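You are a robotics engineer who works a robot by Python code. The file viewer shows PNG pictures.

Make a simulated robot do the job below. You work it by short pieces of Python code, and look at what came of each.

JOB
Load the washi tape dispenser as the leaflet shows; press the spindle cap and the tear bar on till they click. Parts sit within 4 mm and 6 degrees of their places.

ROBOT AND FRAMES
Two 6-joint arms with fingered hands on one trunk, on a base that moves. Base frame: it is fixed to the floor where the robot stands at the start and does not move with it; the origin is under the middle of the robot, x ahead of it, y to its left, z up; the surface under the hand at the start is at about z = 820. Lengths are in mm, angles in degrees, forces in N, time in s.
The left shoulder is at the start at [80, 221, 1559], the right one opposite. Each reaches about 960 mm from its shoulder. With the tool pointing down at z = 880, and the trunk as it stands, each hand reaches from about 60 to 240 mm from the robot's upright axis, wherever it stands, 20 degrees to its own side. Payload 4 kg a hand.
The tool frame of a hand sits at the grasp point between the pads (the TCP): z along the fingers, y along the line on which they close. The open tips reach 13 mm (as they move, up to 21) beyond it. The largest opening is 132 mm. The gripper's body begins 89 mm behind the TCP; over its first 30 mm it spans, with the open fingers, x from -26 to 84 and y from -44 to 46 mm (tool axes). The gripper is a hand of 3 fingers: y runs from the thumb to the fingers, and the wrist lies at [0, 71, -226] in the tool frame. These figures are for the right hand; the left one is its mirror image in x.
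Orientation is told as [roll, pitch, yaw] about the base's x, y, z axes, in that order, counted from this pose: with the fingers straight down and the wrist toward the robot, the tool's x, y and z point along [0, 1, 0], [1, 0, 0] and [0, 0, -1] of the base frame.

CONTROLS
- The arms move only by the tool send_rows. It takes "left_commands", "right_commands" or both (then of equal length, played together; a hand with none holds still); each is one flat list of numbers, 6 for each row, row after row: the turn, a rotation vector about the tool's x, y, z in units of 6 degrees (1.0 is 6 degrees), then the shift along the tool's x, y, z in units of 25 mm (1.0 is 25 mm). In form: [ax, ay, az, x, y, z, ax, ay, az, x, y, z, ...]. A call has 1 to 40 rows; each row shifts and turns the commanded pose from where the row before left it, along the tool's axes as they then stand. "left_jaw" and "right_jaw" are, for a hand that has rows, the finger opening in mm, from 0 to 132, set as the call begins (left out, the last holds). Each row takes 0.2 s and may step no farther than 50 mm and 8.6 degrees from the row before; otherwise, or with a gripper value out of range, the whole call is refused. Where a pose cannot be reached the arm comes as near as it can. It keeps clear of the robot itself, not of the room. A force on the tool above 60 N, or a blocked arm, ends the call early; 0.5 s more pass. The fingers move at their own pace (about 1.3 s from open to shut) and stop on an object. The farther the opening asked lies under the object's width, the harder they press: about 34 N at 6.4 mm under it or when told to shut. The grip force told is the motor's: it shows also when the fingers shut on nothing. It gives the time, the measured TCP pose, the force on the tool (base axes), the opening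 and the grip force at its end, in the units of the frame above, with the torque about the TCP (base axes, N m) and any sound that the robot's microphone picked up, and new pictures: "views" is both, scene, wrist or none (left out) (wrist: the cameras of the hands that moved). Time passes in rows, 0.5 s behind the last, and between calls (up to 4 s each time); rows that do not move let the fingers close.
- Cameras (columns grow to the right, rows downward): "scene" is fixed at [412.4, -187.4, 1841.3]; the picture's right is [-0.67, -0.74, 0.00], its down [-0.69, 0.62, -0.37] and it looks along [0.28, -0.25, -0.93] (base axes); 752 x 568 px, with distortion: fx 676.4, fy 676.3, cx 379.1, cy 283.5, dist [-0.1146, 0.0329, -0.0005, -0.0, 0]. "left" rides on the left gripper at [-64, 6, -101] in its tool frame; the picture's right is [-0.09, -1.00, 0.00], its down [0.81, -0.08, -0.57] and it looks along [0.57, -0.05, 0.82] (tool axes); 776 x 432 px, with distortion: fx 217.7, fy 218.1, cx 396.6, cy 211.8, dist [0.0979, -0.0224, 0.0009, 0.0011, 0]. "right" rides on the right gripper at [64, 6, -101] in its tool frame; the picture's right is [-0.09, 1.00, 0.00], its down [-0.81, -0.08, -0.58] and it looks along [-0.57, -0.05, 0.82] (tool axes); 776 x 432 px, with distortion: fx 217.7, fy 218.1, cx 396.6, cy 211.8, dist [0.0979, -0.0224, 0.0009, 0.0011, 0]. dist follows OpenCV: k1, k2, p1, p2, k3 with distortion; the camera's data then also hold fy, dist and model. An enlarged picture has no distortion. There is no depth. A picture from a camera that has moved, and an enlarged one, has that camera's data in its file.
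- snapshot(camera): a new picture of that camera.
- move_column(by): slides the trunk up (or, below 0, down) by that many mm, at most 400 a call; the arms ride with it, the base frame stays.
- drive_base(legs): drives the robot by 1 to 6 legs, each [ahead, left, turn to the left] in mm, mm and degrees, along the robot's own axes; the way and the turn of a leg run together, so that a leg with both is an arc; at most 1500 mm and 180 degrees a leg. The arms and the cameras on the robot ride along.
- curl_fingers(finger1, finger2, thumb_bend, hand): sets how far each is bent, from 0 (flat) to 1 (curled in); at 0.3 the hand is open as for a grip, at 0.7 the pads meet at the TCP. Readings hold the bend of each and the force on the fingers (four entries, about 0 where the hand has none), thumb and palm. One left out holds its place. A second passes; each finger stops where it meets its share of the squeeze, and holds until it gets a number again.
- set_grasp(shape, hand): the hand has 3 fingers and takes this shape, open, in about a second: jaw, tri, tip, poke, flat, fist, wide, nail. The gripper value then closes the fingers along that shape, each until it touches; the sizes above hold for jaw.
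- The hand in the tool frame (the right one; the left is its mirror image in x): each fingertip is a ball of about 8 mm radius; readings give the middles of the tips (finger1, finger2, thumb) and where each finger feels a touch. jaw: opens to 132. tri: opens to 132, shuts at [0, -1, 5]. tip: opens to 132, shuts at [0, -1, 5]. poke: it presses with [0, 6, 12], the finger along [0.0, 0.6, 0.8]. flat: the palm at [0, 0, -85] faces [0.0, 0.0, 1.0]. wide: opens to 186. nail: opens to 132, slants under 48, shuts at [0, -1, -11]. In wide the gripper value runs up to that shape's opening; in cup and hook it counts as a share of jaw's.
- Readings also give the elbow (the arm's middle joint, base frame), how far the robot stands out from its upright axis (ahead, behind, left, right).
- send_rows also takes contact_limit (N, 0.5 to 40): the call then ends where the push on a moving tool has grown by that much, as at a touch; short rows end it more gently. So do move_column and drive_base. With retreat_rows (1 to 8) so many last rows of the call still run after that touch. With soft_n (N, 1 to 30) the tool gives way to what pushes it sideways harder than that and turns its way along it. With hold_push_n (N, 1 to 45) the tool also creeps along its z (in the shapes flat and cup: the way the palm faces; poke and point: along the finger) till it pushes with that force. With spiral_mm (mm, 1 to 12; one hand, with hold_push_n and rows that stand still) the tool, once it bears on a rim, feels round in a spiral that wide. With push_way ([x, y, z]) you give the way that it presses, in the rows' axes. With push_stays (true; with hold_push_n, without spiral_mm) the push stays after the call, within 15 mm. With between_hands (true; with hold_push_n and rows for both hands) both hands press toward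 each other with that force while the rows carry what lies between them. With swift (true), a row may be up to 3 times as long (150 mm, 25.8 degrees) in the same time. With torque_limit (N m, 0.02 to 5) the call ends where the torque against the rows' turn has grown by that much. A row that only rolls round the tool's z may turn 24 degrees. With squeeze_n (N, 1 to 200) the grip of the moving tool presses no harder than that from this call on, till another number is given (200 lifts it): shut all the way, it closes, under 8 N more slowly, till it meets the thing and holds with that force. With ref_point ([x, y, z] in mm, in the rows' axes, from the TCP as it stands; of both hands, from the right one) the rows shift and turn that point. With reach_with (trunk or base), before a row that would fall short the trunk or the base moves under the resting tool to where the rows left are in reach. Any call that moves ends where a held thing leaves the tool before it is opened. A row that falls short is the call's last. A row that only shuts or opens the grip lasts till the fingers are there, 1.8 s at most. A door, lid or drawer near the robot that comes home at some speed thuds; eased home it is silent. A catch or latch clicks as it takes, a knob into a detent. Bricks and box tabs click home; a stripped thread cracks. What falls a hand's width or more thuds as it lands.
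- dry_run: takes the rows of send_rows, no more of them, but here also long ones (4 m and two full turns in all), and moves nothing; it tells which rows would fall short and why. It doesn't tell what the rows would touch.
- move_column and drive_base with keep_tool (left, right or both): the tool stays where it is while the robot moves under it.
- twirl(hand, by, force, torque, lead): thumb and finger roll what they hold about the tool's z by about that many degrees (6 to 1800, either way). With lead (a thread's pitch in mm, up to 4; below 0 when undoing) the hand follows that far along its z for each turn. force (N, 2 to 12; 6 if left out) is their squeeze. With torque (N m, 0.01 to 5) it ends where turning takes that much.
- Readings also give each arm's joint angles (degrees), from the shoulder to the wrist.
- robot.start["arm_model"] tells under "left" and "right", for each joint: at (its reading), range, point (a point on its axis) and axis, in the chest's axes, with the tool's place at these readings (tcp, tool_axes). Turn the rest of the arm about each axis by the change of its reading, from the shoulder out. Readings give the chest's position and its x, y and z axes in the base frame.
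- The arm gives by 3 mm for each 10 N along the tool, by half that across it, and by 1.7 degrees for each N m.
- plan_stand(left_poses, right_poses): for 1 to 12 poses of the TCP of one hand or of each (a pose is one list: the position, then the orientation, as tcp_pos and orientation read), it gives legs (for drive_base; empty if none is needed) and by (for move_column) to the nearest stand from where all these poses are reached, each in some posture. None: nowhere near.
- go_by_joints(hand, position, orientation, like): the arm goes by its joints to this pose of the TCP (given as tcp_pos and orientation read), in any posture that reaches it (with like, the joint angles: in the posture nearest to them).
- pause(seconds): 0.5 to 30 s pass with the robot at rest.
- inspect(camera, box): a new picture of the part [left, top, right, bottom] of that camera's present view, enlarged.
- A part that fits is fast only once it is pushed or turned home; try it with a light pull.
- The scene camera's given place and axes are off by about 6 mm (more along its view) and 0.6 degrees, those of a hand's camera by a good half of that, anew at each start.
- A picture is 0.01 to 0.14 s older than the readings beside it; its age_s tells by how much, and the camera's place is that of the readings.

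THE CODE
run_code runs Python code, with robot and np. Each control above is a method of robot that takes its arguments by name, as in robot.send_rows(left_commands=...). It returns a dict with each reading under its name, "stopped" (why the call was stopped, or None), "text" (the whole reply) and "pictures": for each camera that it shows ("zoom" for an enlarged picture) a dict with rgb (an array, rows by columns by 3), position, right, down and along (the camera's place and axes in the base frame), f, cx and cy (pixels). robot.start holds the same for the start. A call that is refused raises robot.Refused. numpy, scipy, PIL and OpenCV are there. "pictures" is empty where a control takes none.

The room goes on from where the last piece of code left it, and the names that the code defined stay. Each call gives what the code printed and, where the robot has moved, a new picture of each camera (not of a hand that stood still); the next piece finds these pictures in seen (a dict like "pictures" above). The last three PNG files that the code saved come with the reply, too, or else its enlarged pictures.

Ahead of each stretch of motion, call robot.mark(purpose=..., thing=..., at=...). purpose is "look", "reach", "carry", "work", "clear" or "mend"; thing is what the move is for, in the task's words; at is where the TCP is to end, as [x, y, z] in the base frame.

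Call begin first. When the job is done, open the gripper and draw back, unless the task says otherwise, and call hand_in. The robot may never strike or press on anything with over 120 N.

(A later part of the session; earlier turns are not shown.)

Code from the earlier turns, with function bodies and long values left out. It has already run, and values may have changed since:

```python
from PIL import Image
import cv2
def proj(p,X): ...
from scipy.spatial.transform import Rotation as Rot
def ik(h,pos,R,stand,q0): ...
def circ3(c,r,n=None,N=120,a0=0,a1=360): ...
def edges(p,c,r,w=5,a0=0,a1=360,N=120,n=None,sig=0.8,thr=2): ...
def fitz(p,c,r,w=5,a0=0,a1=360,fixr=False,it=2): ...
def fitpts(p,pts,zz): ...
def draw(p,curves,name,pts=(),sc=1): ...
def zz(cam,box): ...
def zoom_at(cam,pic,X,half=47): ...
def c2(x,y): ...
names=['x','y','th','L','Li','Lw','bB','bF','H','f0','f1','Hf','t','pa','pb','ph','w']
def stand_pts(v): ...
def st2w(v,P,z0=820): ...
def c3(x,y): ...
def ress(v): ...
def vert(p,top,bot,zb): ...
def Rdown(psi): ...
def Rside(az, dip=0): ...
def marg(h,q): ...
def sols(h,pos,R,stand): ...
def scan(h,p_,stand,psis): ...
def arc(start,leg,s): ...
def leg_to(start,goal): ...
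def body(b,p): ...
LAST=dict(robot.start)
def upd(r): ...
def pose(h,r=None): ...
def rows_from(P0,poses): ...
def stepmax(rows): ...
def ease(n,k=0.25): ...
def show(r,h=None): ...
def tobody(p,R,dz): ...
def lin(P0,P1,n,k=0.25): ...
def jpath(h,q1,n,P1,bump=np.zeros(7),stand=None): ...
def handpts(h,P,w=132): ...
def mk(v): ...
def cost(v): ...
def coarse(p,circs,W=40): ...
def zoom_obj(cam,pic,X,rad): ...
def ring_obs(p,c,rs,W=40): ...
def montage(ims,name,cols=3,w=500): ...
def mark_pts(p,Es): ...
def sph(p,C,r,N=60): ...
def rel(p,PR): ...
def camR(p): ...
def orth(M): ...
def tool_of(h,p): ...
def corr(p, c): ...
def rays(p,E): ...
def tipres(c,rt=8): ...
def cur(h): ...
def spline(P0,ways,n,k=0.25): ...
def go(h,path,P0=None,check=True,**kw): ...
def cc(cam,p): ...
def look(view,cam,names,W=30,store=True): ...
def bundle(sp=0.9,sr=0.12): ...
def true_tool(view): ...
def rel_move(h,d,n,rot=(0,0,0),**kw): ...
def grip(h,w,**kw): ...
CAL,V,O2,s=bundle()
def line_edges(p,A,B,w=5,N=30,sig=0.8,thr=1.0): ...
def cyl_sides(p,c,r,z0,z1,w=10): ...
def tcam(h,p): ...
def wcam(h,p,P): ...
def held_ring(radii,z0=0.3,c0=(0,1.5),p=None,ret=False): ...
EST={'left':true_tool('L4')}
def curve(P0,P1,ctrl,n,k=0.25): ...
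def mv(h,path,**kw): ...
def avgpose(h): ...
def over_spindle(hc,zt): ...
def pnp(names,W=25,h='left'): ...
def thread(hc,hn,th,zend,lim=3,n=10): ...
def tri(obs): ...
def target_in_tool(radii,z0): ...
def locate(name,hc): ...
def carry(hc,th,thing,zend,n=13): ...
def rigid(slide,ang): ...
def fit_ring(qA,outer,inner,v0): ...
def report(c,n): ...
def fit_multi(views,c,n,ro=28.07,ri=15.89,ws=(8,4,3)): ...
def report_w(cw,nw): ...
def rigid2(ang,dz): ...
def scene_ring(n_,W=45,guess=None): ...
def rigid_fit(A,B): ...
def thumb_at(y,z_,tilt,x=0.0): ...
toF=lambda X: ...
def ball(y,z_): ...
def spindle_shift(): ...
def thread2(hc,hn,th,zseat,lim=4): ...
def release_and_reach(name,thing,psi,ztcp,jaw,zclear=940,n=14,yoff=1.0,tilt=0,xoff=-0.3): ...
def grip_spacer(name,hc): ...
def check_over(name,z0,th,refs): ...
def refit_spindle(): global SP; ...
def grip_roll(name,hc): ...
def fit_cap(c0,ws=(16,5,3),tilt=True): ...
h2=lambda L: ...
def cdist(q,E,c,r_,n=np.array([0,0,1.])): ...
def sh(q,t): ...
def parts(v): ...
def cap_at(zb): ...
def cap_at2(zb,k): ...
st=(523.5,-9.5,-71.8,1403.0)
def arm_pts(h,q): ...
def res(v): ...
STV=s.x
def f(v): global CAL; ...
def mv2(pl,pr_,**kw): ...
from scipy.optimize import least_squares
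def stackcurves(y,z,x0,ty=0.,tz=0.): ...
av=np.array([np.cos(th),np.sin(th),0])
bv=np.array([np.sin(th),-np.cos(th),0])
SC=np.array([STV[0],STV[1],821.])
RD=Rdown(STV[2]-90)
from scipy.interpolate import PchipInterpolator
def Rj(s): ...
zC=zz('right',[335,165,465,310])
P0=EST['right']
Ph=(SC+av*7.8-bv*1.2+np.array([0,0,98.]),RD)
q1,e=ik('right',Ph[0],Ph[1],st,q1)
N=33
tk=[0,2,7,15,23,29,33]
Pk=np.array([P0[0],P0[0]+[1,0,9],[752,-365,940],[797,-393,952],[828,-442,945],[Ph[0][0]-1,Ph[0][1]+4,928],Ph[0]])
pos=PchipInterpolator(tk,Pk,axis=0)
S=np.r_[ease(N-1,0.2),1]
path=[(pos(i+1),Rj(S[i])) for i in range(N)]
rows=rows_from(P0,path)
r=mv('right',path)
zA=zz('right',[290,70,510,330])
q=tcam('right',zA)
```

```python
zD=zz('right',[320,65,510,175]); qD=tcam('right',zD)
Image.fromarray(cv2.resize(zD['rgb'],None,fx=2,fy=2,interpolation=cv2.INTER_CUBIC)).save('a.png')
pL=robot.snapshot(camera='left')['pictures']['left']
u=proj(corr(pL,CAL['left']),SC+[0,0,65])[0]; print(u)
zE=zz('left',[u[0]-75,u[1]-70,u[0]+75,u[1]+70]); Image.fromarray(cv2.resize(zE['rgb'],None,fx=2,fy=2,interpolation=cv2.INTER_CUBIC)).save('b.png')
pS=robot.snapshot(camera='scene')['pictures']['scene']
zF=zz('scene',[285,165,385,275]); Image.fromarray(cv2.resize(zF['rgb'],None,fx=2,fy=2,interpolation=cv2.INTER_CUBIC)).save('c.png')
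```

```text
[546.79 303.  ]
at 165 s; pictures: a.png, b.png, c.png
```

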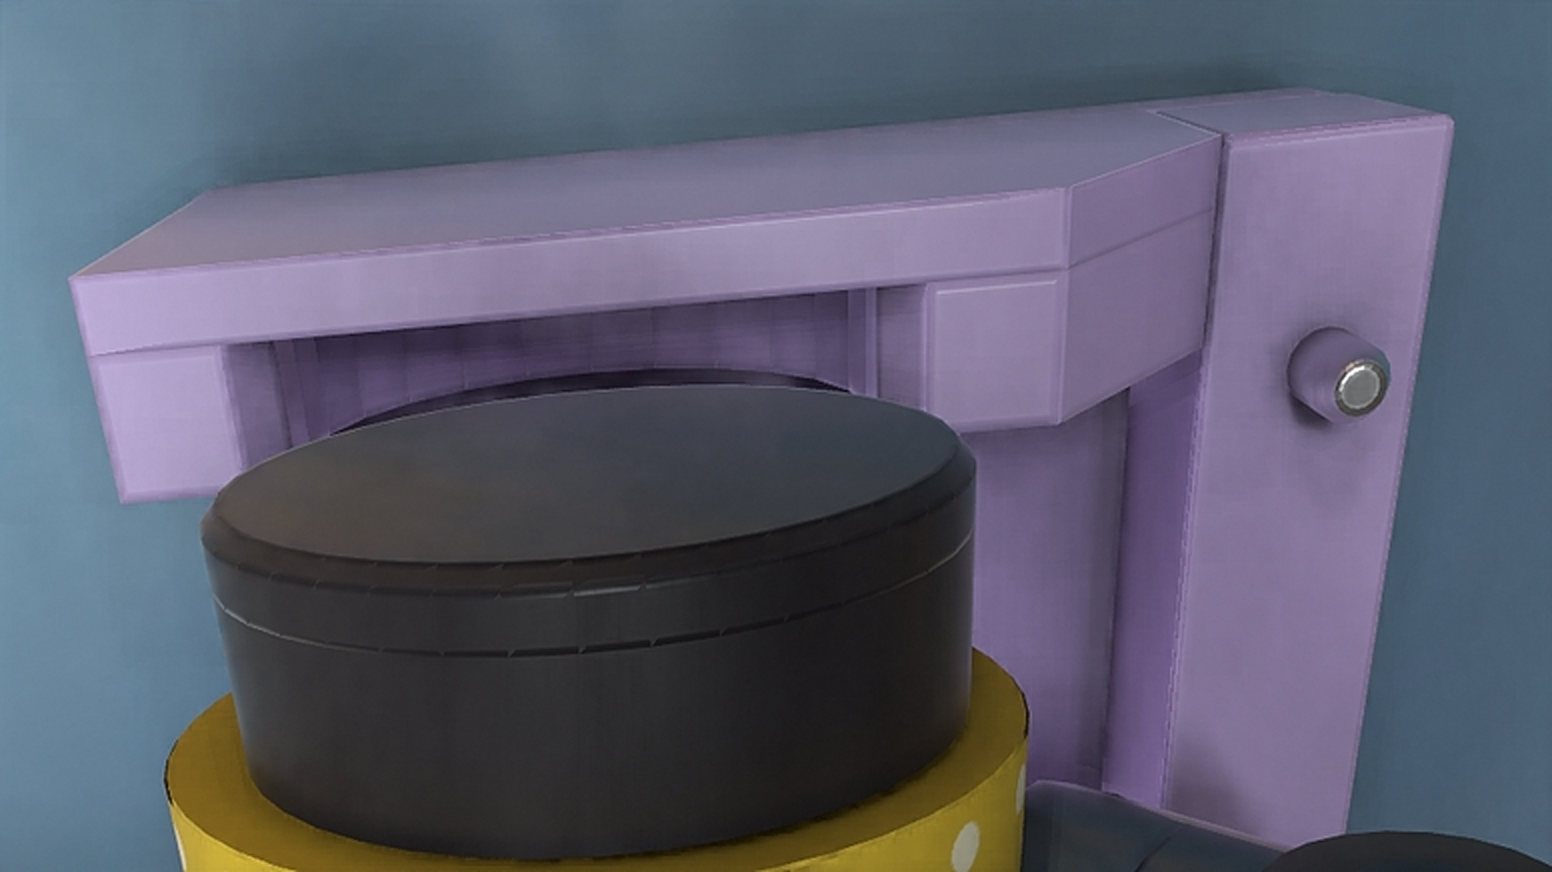

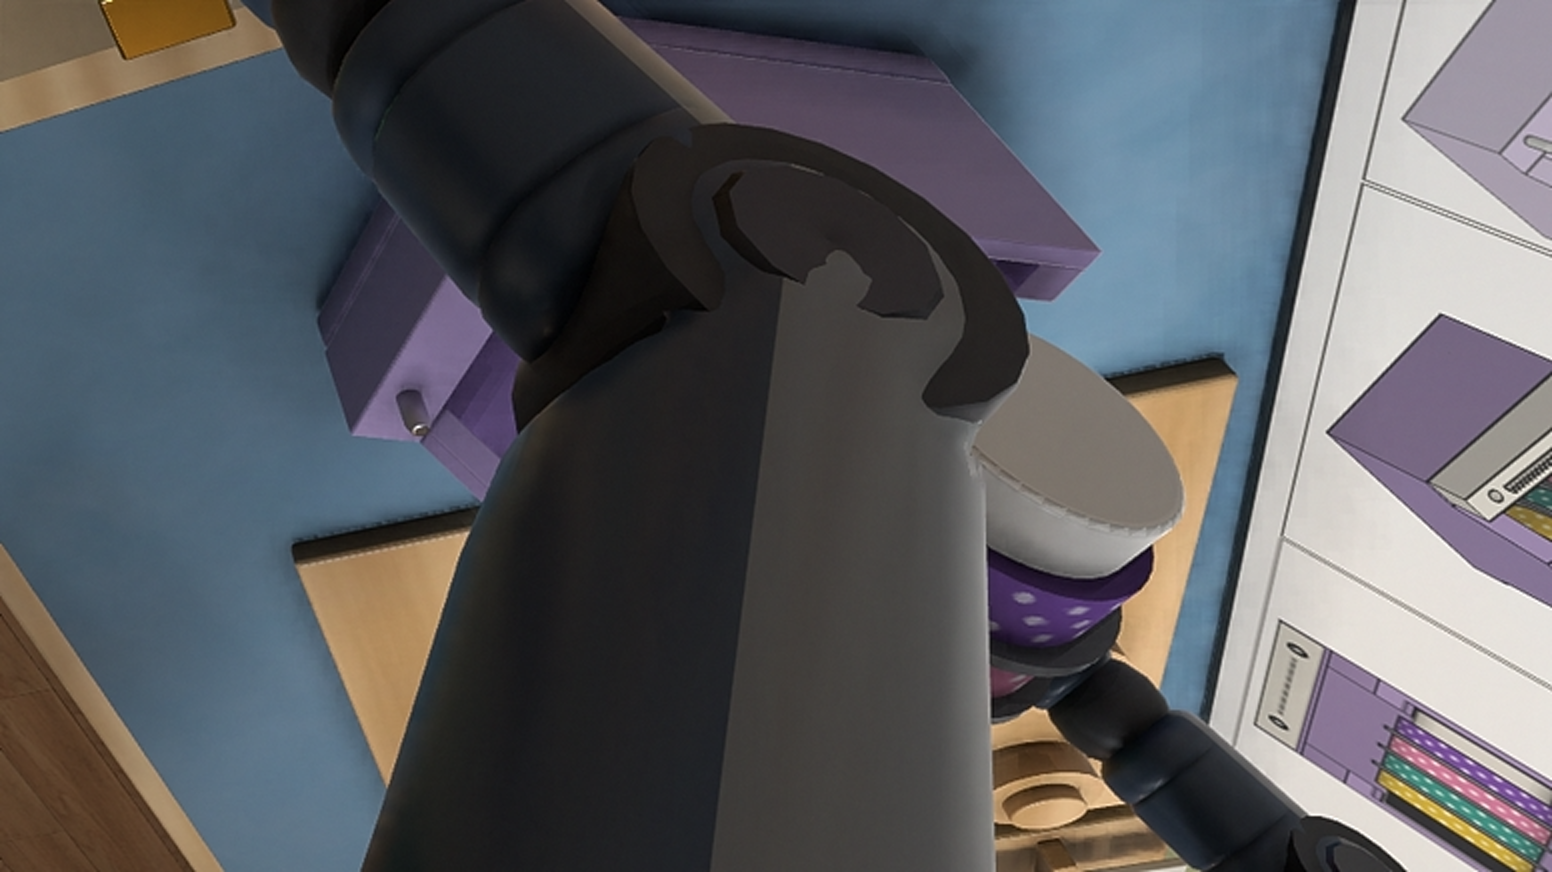

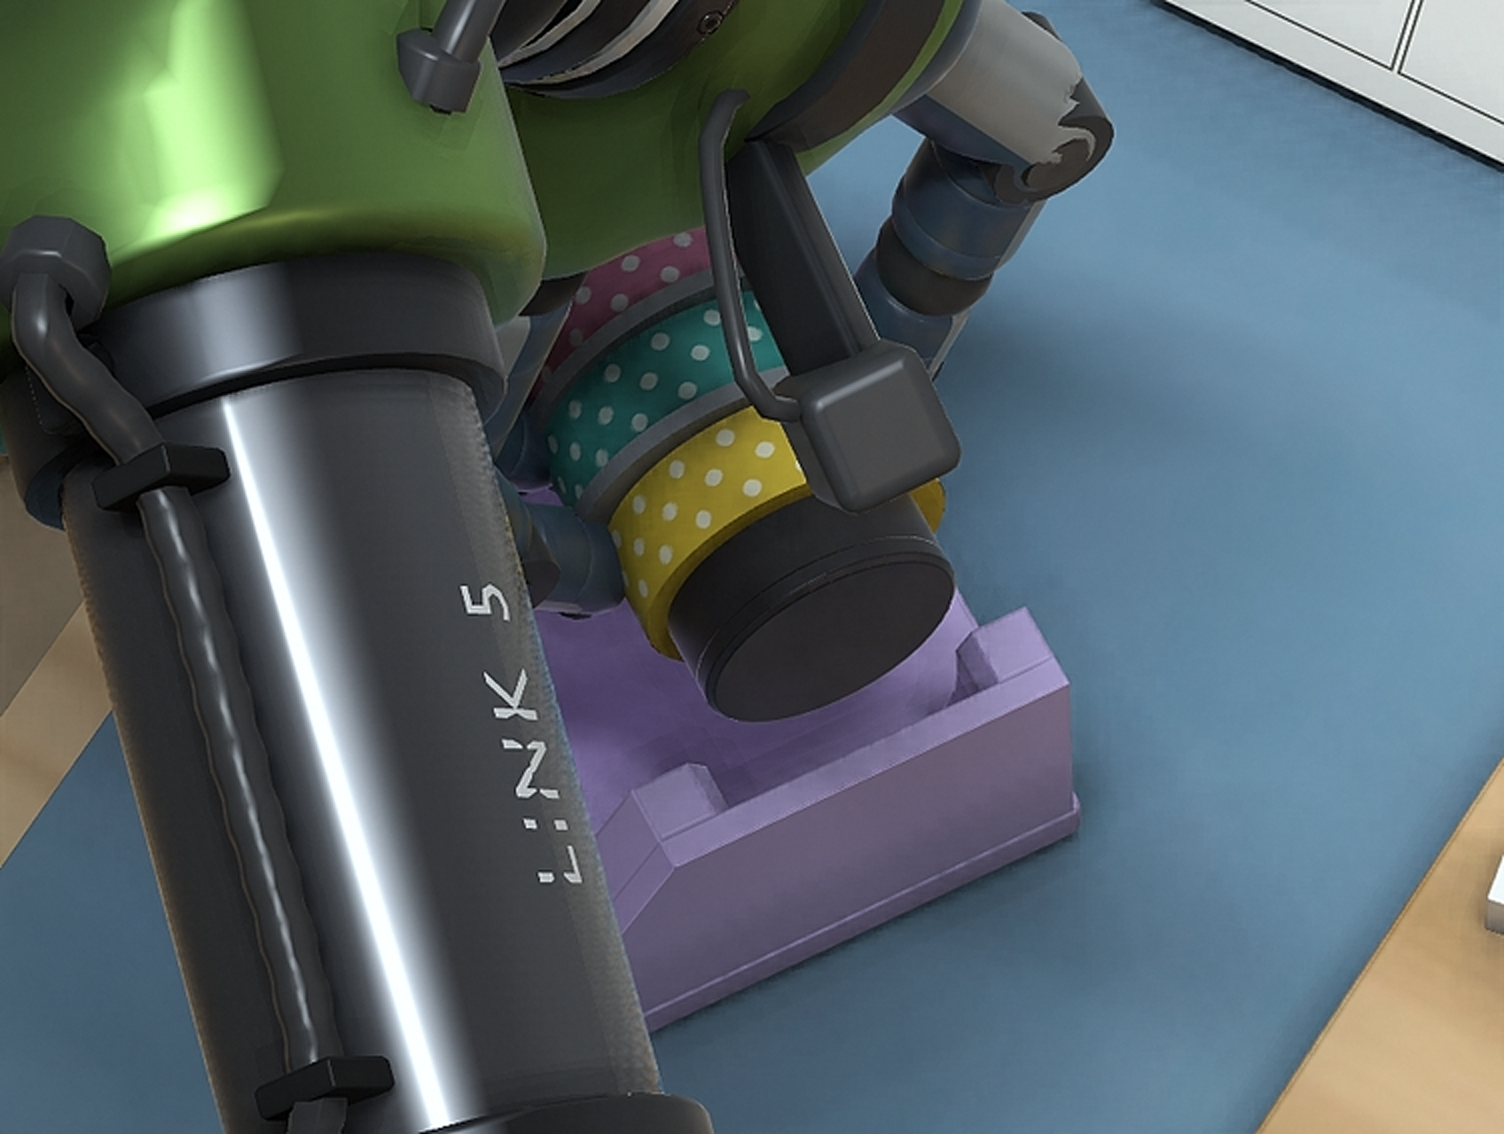

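```python
d=dict(zip(names,STV)); print(names)
L,Li,Lw,bB,bF,H,f0,f1,Hf,t_,pa_,pb_,ph,w_=[d[k] for k in names[3:]]
obs=[((L,bB,H),(69,277)),((L,bF,H),(1069,187)),((Lw,bB,H),(88,355)),((Lw,bF,H),(1067,268)),((Li,bB,H),(121,503)),((Li,bF,H),(1061,425)),
((L,f1,Hf),(1454,114)),((L,f0,Hf),(1223,135)),((pa_,pb_,Hf+ph),(1359,386)),((Lw,w_,H),(927,282)),((Lw,-w_,H),(221,344))]
PM=np.array([o[0] for o in obs]); UU=h2([o[1] for o in obs])
def standT(v,P):  # stand coords -> tool frame
    R=Rot.from_rotvec(np.radians(v[3:6])).as_matrix(); return (np.atleast_2d(P)*[1,1,-1])@R.T+v[:3]
def f(v): return np.r_[(proj(qD,standT(v,PM))-UU).ravel(),v[3:5]/0.2]
s=least_squares(f,[-7.8,1.2,98,0,0,0.]); sv=s.x; print('stand in tool',sv,np.round(s.fun,1))
print('cheek top: end wall inner / slot middle',standT(sv,[Lw,0,H]),standT(sv,[-Lw,0,H]))
face=h2([(300,447),(400,414),(550,391),(700,385),(850,394),(930,416),(958,440),(216,497),(240,530),(330,555),(450,562),(600,551),(750,524),(880,486)])
seam=h2([(215,597),(300,636),(440,654),(580,653),(720,632),(850,600),(970,540)])
flg=h2([(693,722),(720,758),(760,776),(800,778),(840,768),(875,745)])
def spin(v):
    n=np.array([1.,v[3],v[4]]); n/=np.linalg.norm(n); return np.array(v[:3]),n
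def g(v):
    c,n=spin(v)
    return np.r_[cdist(qD,face,c,v[5],n),cdist(qD,seam,c-n*v[6],21,n),cdist(q,flg,c-n*96.5,21,n),(v[5]-20)/2,(v[6]-4)/3]
s=least_squares(g,[41,1.5,4.5,0,0,20,4.],diff_step=None,x_scale=[1,1,1,.01,.01,1,1]); print('spindle',s.x,np.round(s.fun,2)); spv=s.x
c,n=spin(spv); print('cap end',c,'flange end',c-n*97)
draw(qD,[circ3(c,spv[5],n),circ3(c-n*spv[6],21,n)]+[standT(sv,p) for p in PM],'a.png',sc=2)
```

```text
['x', 'y', 'th', 'L', 'Li', 'Lw', 'bB', 'bF', 'H', 'f0', 'f1', 'Hf', 't', 'pa', 'pb', 'ph', 'w']
stand in tool [-7.84 -0.82 95.23  0.41 -0.04  0.68] [ 0.4  1.6  1.1  1.7 -0.3  0.1 -0.   0.6  0.1 -1.9 -1.  -2.5 -0.1 -0.1  0.8 -0.2  2.1  0.6 -2.8 -0.  -0.1 -0.2  2.  -0.2]
cheek top: end wall inner / slot middle [[42.66  0.17 40.32]] [[-58.26  -1.03  40.24]]
spindle [41.19  1.92  5.8   0.01  0.03 19.83  4.05] [ 0.05 -0.24 -0.17  0.07  0.21  0.32 -0.15 -0.11  0.05 -0.15 -0.22 -0.05  0.23  0.37  0.1   0.24  0.01 -0.19 -0.01  0.03 -0.16  0.24 -0.08 -0.16 -0.    0.06
  0.07 -0.08  0.02]
cap end [41.19  1.92  5.8 ] flange end [-55.75   1.07   2.57]
at 165 s; pictures: a.png
```

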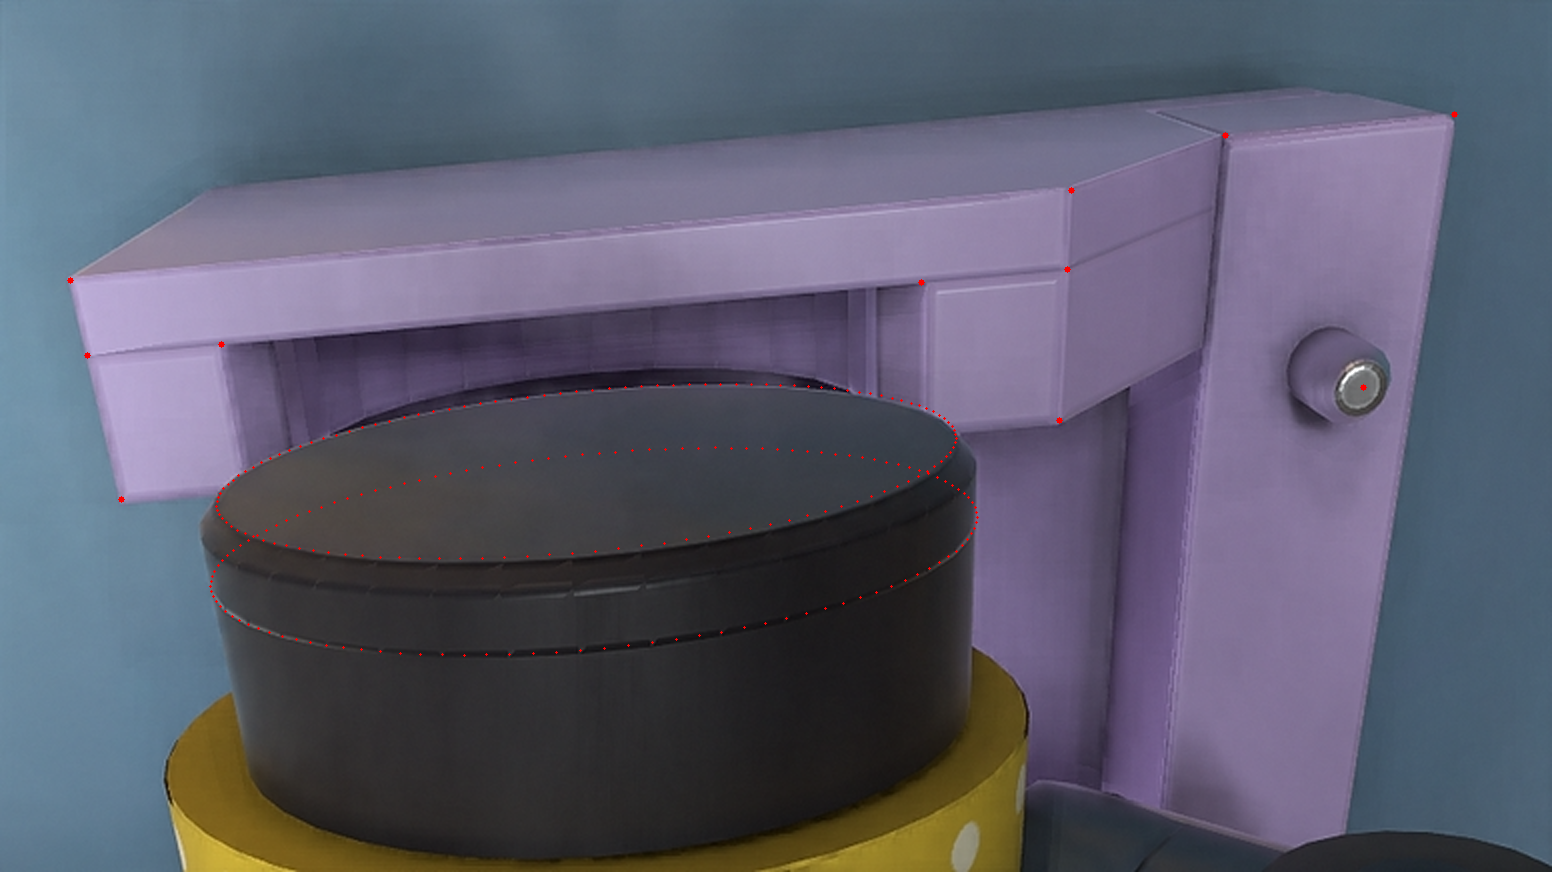

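```python
P0=EST['right']
R1=P0[1]@Rot.from_rotvec(np.radians([0,1.5,0.1])).as_matrix()
pA=P0[0]+P0[1]@np.array([-0.6,-1.9,0])+np.array([0,0,-9.])
PA=(pA,R1); PB=(pA+np.array([0,0,-39.5]),R1)
path=lin(P0,PA,2,0.01)+[(pA+(PB[0]-pA)*s,R1) for s in (0.12,0.24,0.36,0.48,0.6,0.72,0.82,0.9,0.96,1.0)]
robot.mark(purpose='carry',thing='loaded spindle',at=[float(x) for x in PB[0]])
r=mv('right',path,contact_limit=3.5); print(r.get('right_touch'))
zD=zz('right',[290,60,530,200]); qD=tcam('right',zD)
Image.fromarray(cv2.resize(zD['rgb'],None,fx=2,fy=2,interpolation=cv2.INTER_CUBIC)).save('a.png')
zF=zz('scene',[275,165,385,275]); Image.fromarray(cv2.resize(zF['rgb'],None,fx=2,fy=2,interpolation=cv2.INTER_CUBIC)).save('c.png')
```

```text
stopped: stopped in row 6 (right hand): the force on the tool changed by as much as was asked; the commanded pose now lies on the row's line, as far along as the tool got t 166.6
right [840.1, -476.8, 899.3] [1.3, -0.2, 76.0] F [-0.7, 0.9, -1.5] T [-0.04, 0.03, -0.02] w 40.4 g 0.8 
   tips [[12.0, 29.9, 5.3], [-11.4, 28.2, 3.8], [0.1, -27.9, 3.9]] ff [14.5, 15.8, 0.0, 0.0, 1.7, 0.0] q [-45.6, 33.2, 0.0, 65.9, -39.1, -90.2, -105.9]
  | right joints allow a turn about the tool's z of: [80.0, -60.0]
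  | robot x, y, heading: [525.1, -9.7, -72.0]
  | chest position: [524.4, -11.2, 1403.0]
  | stopped in row 6 (right hand): the force on the tool changed by as much as was asked; the commanded pose now lies on the row's line, as far along as the tool got
[[10.2, 28.8, 5.4], [-11.1, 25.1, 1.4], [-3.0, -24.4, 3.0]]
at 167 s; pictures: scene, right, a.png, c.png
```

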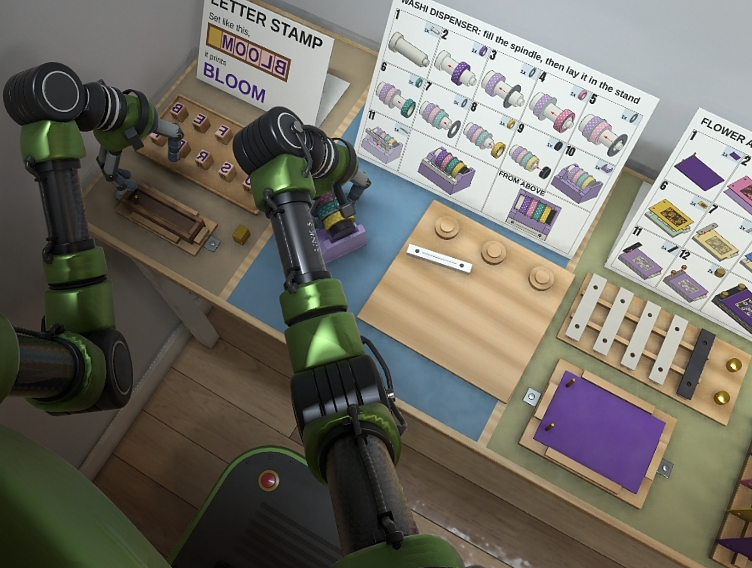

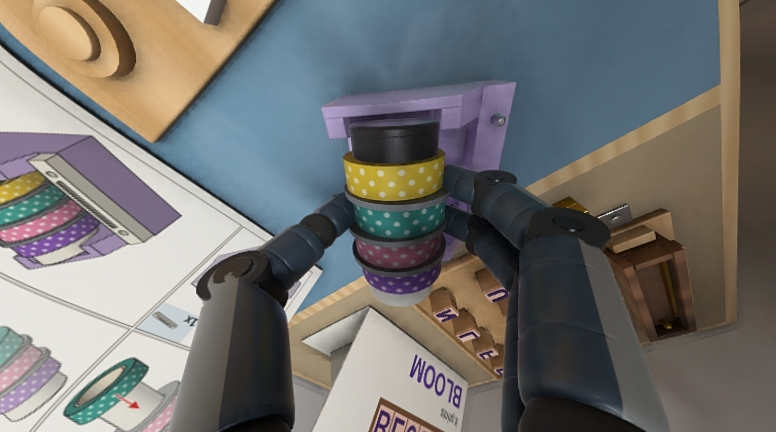

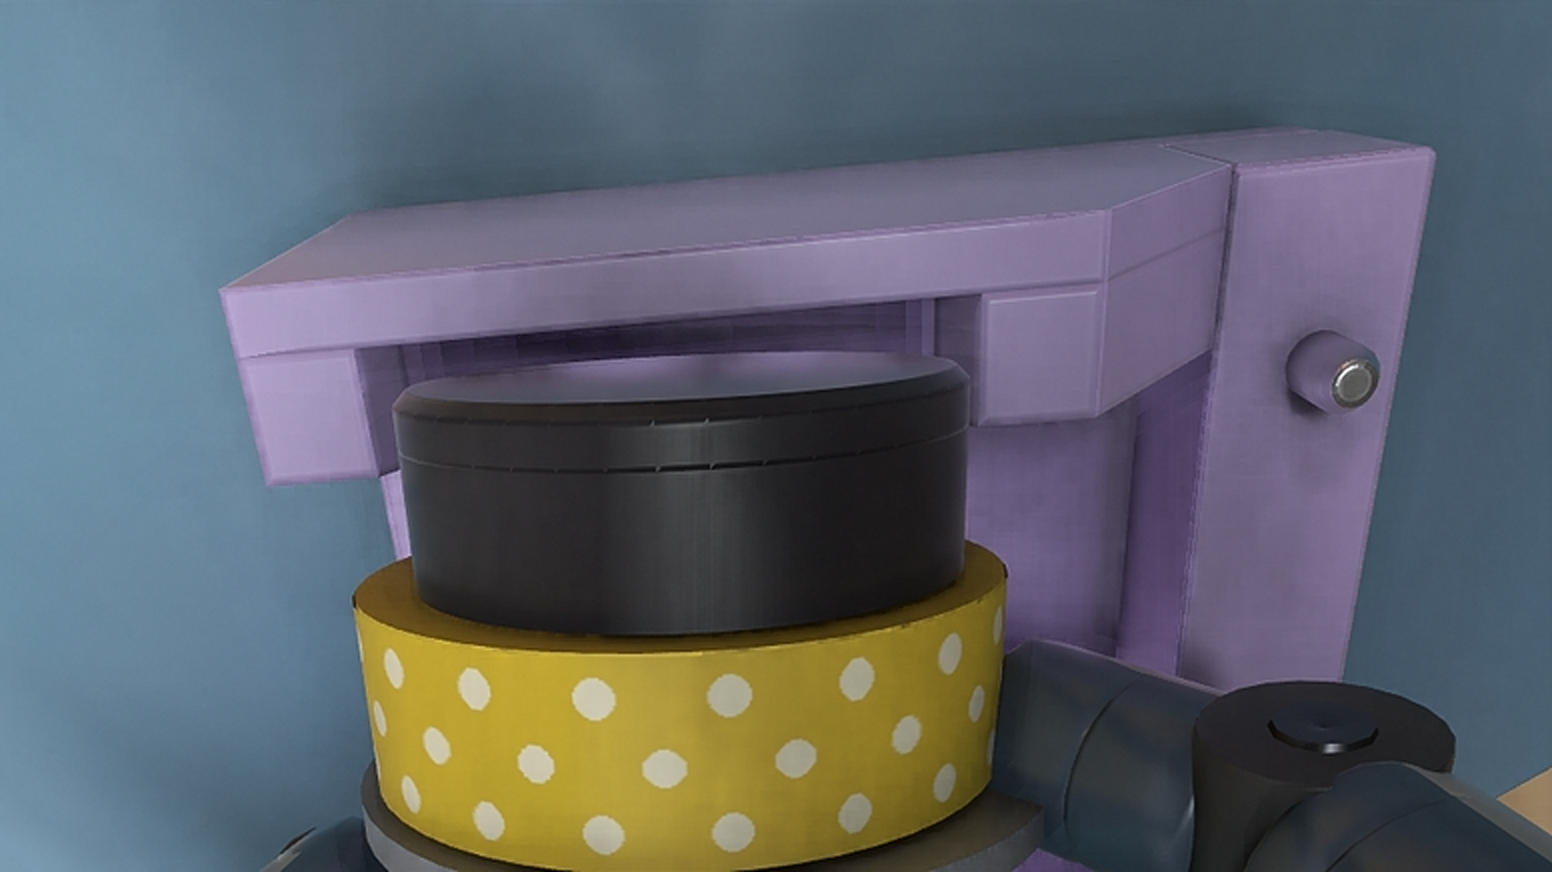

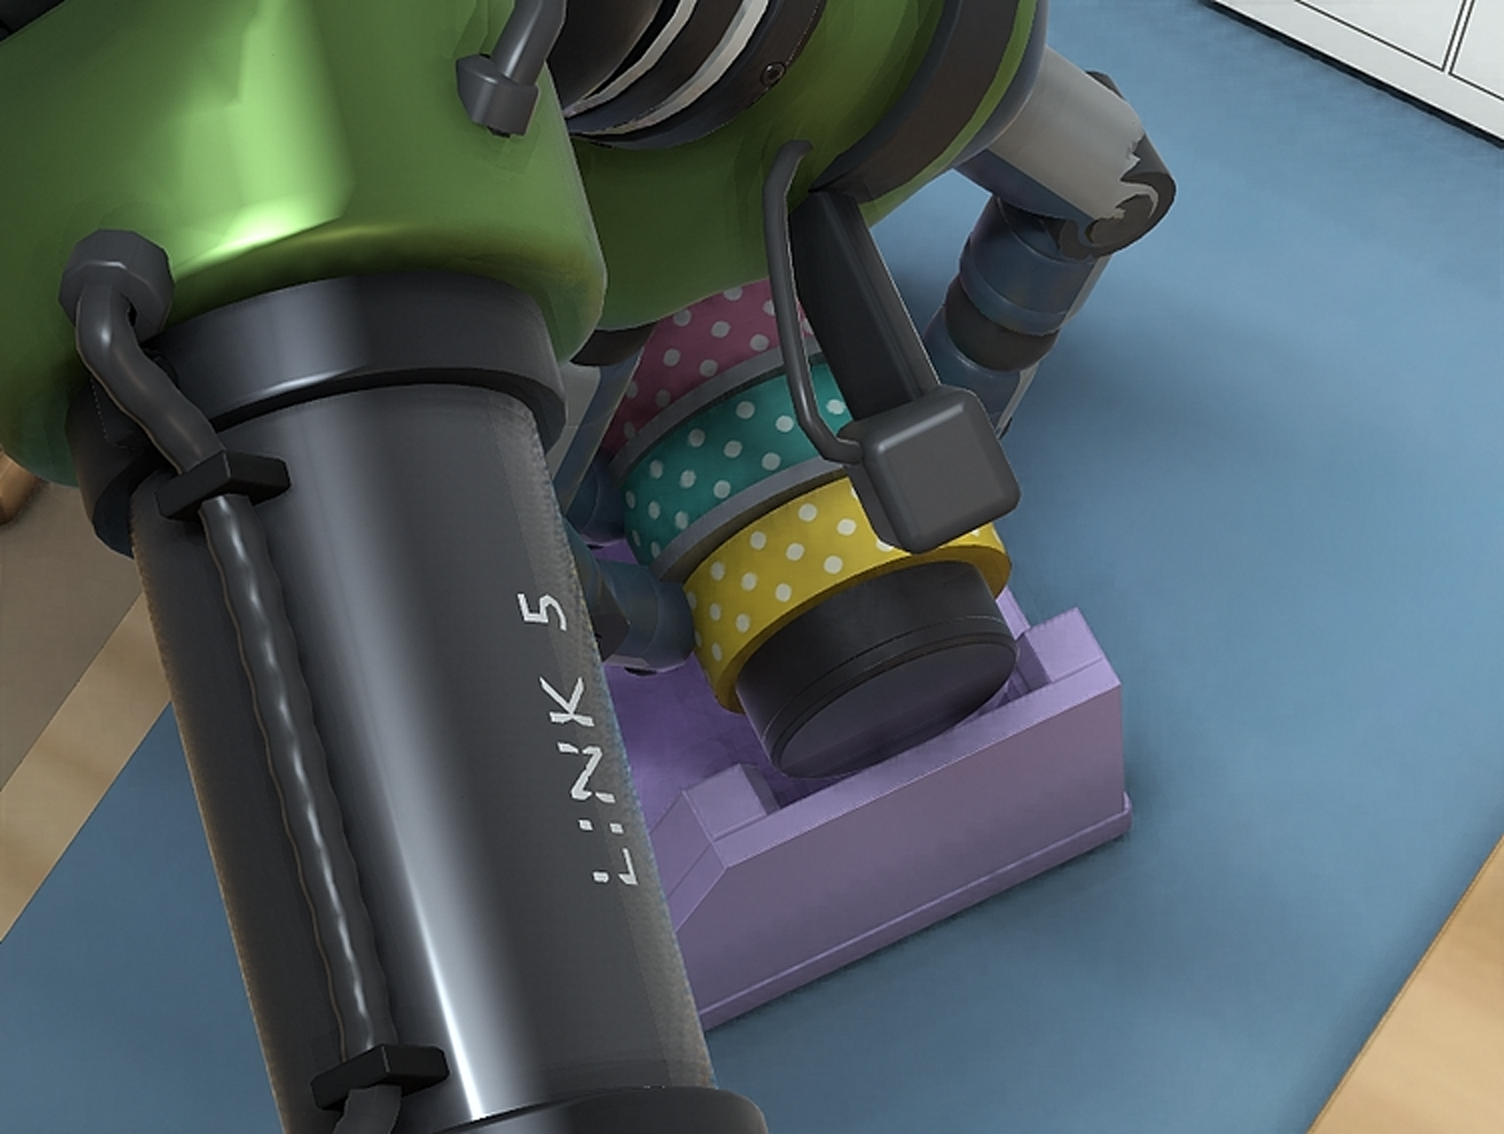

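```python
zA=zz('right',[290,70,510,330]); q=tcam('right',zA)
zG=zz('right',[350,235,460,320]); qG=tcam('right',zG)
Image.fromarray(cv2.resize(zG['rgb'],None,fx=2,fy=2,interpolation=cv2.INTER_CUBIC)).save('a.png')
zE2=zz('left',[555,270,625,335]); Image.fromarray(cv2.resize(zE2['rgb'],None,fx=2,fy=2,interpolation=cv2.INTER_CUBIC)).save('b.png')
Image.fromarray(cv2.resize(zA['rgb'],None,fx=2,fy=2,interpolation=cv2.INTER_CUBIC)).save('c.png')
```

```text
at 167 s; pictures: a.png, b.png, c.png
```

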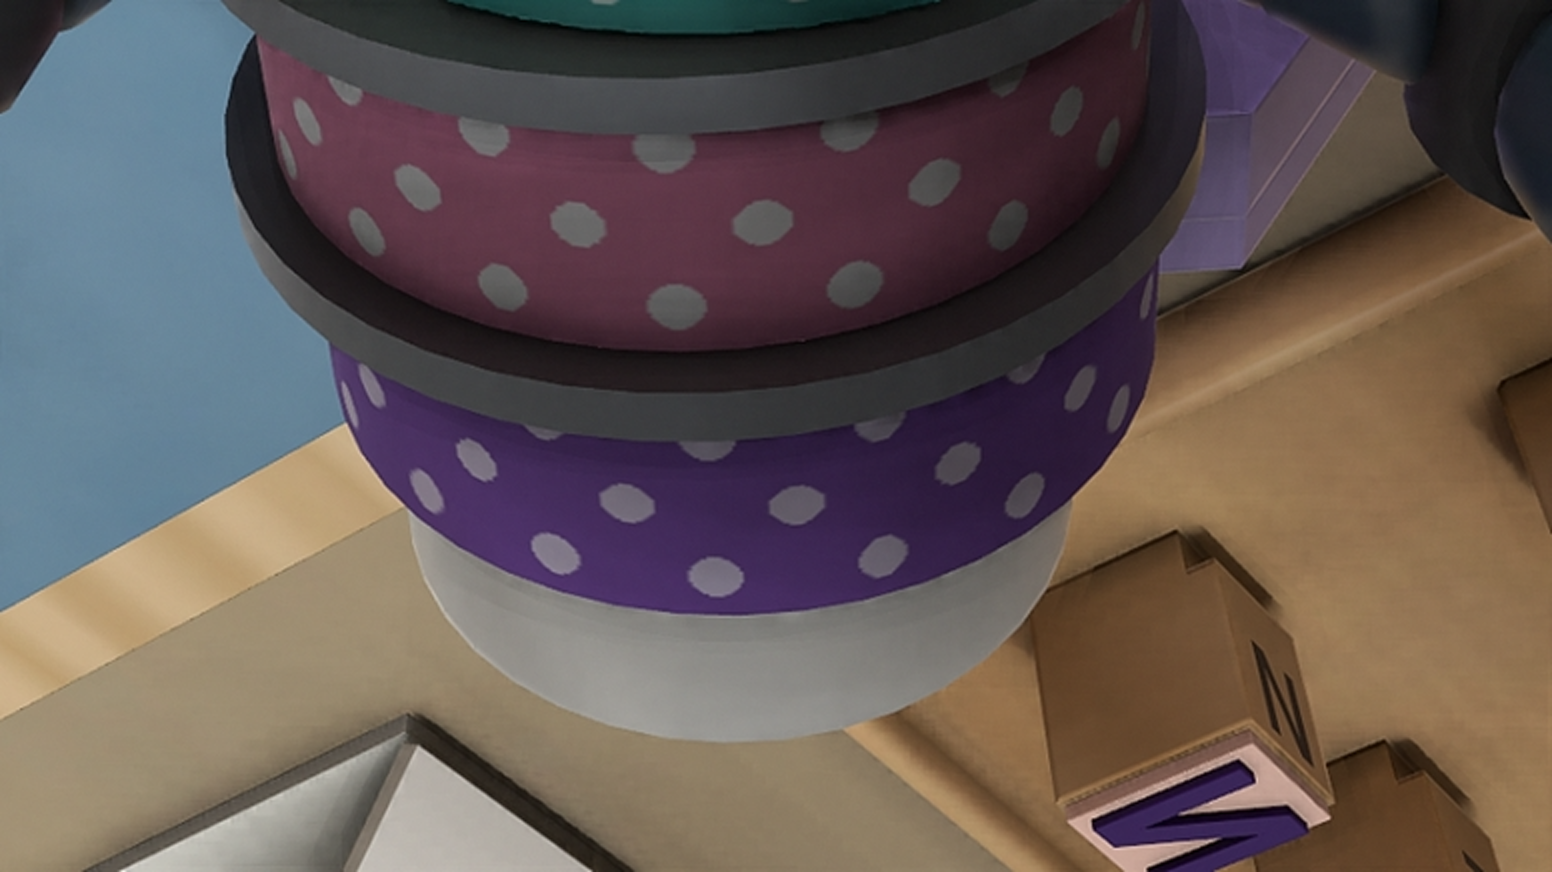

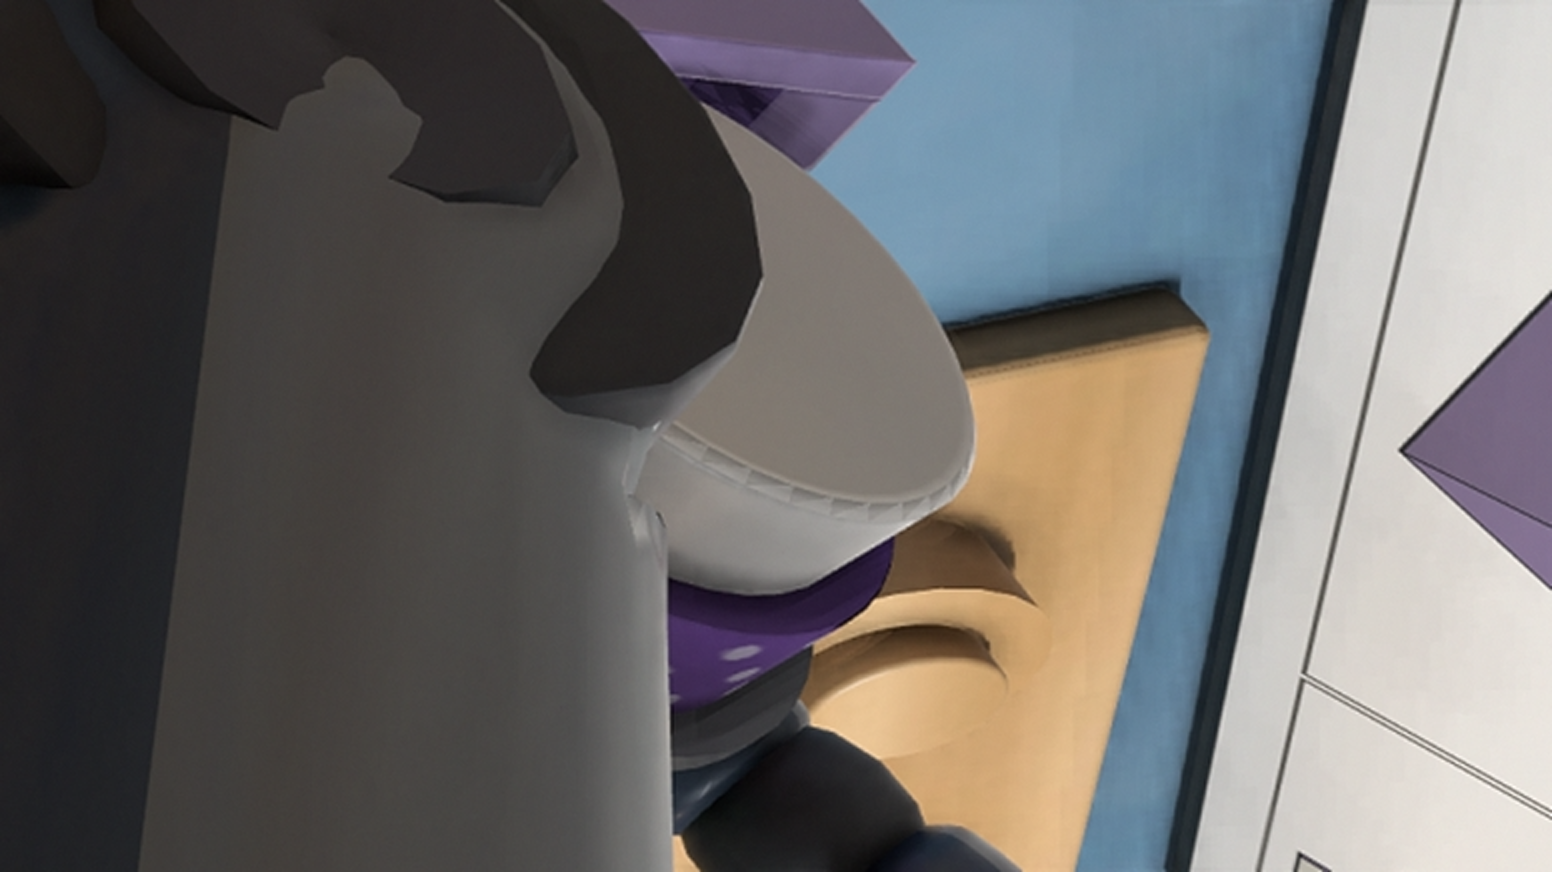

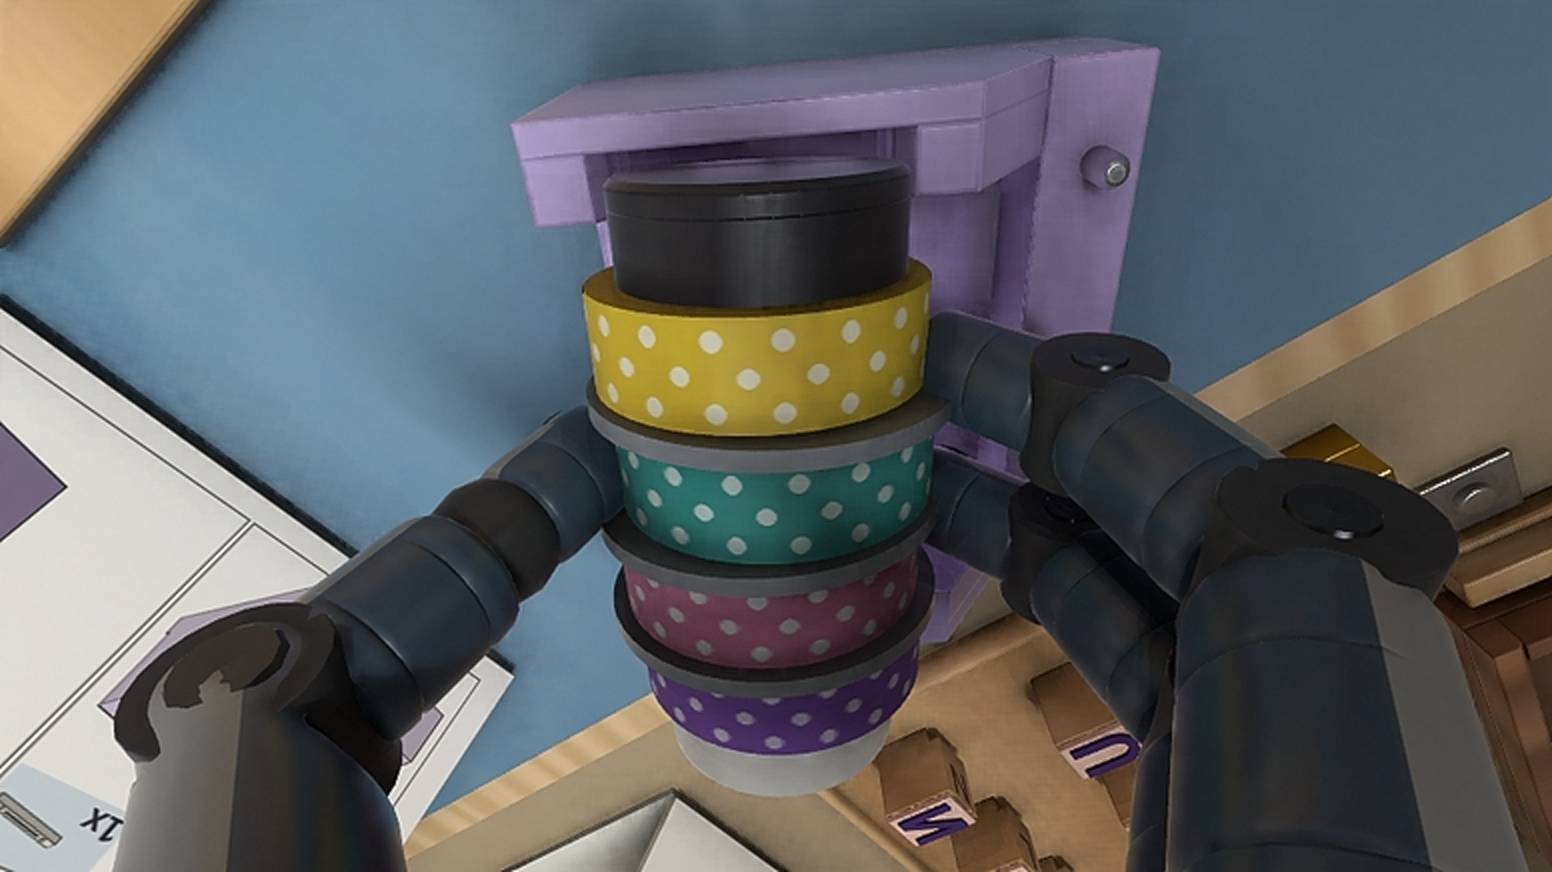

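```python
obsD=[((L,bB,H),(220,289)),((L,bF,H),(1110,208)),((Lw,bB,H),(239,357)),((Lw,bF,H),(1106,281)),((Li,bB,H),(268,486)),((Li,bF,H),(1099,418)),
((L,f1,Hf),(1437,149)),((L,f0,Hf),(1233,166)),((pa_,pb_,Hf+ph),(1353,382)),((Lw,w_,H),(982,294)),((Lw,-w_,H),(355,349))]
obsG=[((-Li,bF,H),(1253,115)),((-Lw,bF,H),(1247,217)),((-L,bF,H),(1243,268))]
def PU(o): return np.array([x[0] for x in o]),h2([x[1] for x in o])
PD,UD=PU(obsD); PG,UG=PU(obsG)
def f(v): return np.r_[(proj(qD,standT(v,PD))-UD).ravel(),(proj(qG,standT(v,PG))-UG).ravel(),v[3:5]/0.5-np.array([0,-3])]
s=least_squares(f,[-7.8,1.2,78,0,-1.5,0.]); sv=s.x; print('stand in tool',sv,np.round(s.fun,1))
face=h2([(450,377),(550,365),(700,354),(820,350),(900,353),(945,360),(404,393),(450,402),(550,404),(700,398),(850,384),(930,373)])
seam=h2([(402,455),(480,468),(600,472),(715,468),(820,459),(900,447),(960,432)])
flg=h2([(413,550),(440,605),(500,668),(600,722),(720,742),(850,724),(950,680),(1030,612),(1060,555)])
def g(v):
    c,n=spin(v)
    return np.r_[cdist(qD,face,c,19.83,n),cdist(qD,seam,c-n*4.05,21,n),cdist(qG,flg,c-n*(v[5]-1),21,n)]
s=least_squares(g,[41,1.5,11,0,0.15,97.],x_scale=[1,1,1,.01,.01,1]); print('spindle',s.x,np.round(s.fun,2)); spv=s.x
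c,n=spin(spv)
Rs=Rot.from_rotvec(np.radians(sv[3:6])).as_matrix()
toS=lambda X:((np.atleast_2d(X)-sv[:3])@Rs)*[1,1,-1]
print('cap end',c,toS(c),'flange end',c-n*spv[5],toS(c-n*spv[5]))
for nm,cc,rr in (('cap face',c,19.83),('cap rim',c-n*1.1,21),('fl face',c-n*spv[5],20),('fl rim',c-n*(spv[5]-1),21)):
    X=toS(circ3(cc,rr,n)); print(nm,'lowest',X[X[:,2].argmin()],'highest',X[X[:,2].argmax()])
# left camera
cE=corr(zE2,CAL['left'])
obsE=[((-L,bB,H),(915,62)),((-Lw,bB,H),(882,100)),((-Li,bB,H),(810,168)),((-Lw,-w_,H),(785,90))]
PE,UE=PU(obsE)
def shf(p,dv): q_=dict(p); q_['position']=p['position']+dv; return q_
s=least_squares(lambda dv:np.r_[(proj(shf(cE,dv),st2w(STV,PE,821))-UE).ravel(),dv/1.0],np.zeros(3)); print('left cam shift',s.x,np.round(s.fun,1)); cE=shf(cE,s.x)
fe=h2([(720,113),(810,175),(890,255),(945,335),(972,410),(665,425),(740,462),(820,490),(890,498),(950,478)])
ns=(toS(c)-toS(c-n))[0]; nw=ns[0]*av+ns[1]*bv+ns[2]*np.array([0,0,1.])
s=least_squares(lambda v:cdist(cE,fe,st2w(STV,v,821)[0],20,nw),toS(c-n*spv[5])[0]); print('flange by left cam',s.x,np.round(s.fun,2))
draw(cE,[circ3(st2w(STV,s.x,821)[0],20,nw)]+[st2w(STV,p,821) for p in PE],'a.png',sc=2)
```

```text
stand in tool [-9.93  0.87 75.54  0.62 -1.93  0.64] [ 0.3  1.3  1.1  1.8 -1.2  0.3  0.6  0.1 -0.5 -1.2 -0.6 -2.2 -1.2  0.3  0.7  0.8  2.3  1.5 -2.2 -0.7  0.  -0.9  0.6 -0.3 -0.1  0.4  0.2 -1.1  1.2 -0.9]
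spindle [40.43  3.09 13.06  0.04  0.16 98.91] [ 0.02  0.04 -0.04 -0.11 -0.01  0.1  -0.17 -0.15 -0.14 -0.07  0.07 -0.04  0.17  0.21  0.08  0.03  0.02  0.04 -0.12 -0.12  0.08  0.13 -0.08 -0.1   0.04  0.09
 -0.08 -0.  ]
cap end [40.43  3.09 13.06] [[48.25  0.98 64.16]] flange end [-57.21  -1.23  -2.11] [[-49.9   -2.39  75.99]]
cap face lowest [45.87  1.09 44.48] highest [50.62  0.87 83.85]
cap rim lowest [44.64  1.06 43.45] highest [49.67  0.83 85.14]
fl face lowest [-52.29  -2.28  56.13] highest [-47.5   -2.5   95.85]
fl rim lowest [-51.42  -2.24  55.02] highest [-46.39  -2.47  96.72]
left cam shift [ 0.44  2.15 -2.89] [ 0.6  0.8 -0.6 -0.5  0.3  0.6 -0.7 -1.2  0.4  2.1 -2.9]
flange by left cam [-50.53  -1.48  76.23] [-0.22 -0.05 -0.06  0.04  0.33  0.57 -0.07 -0.33 -0.33  0.08]
at 167 s; pictures: a.png
```

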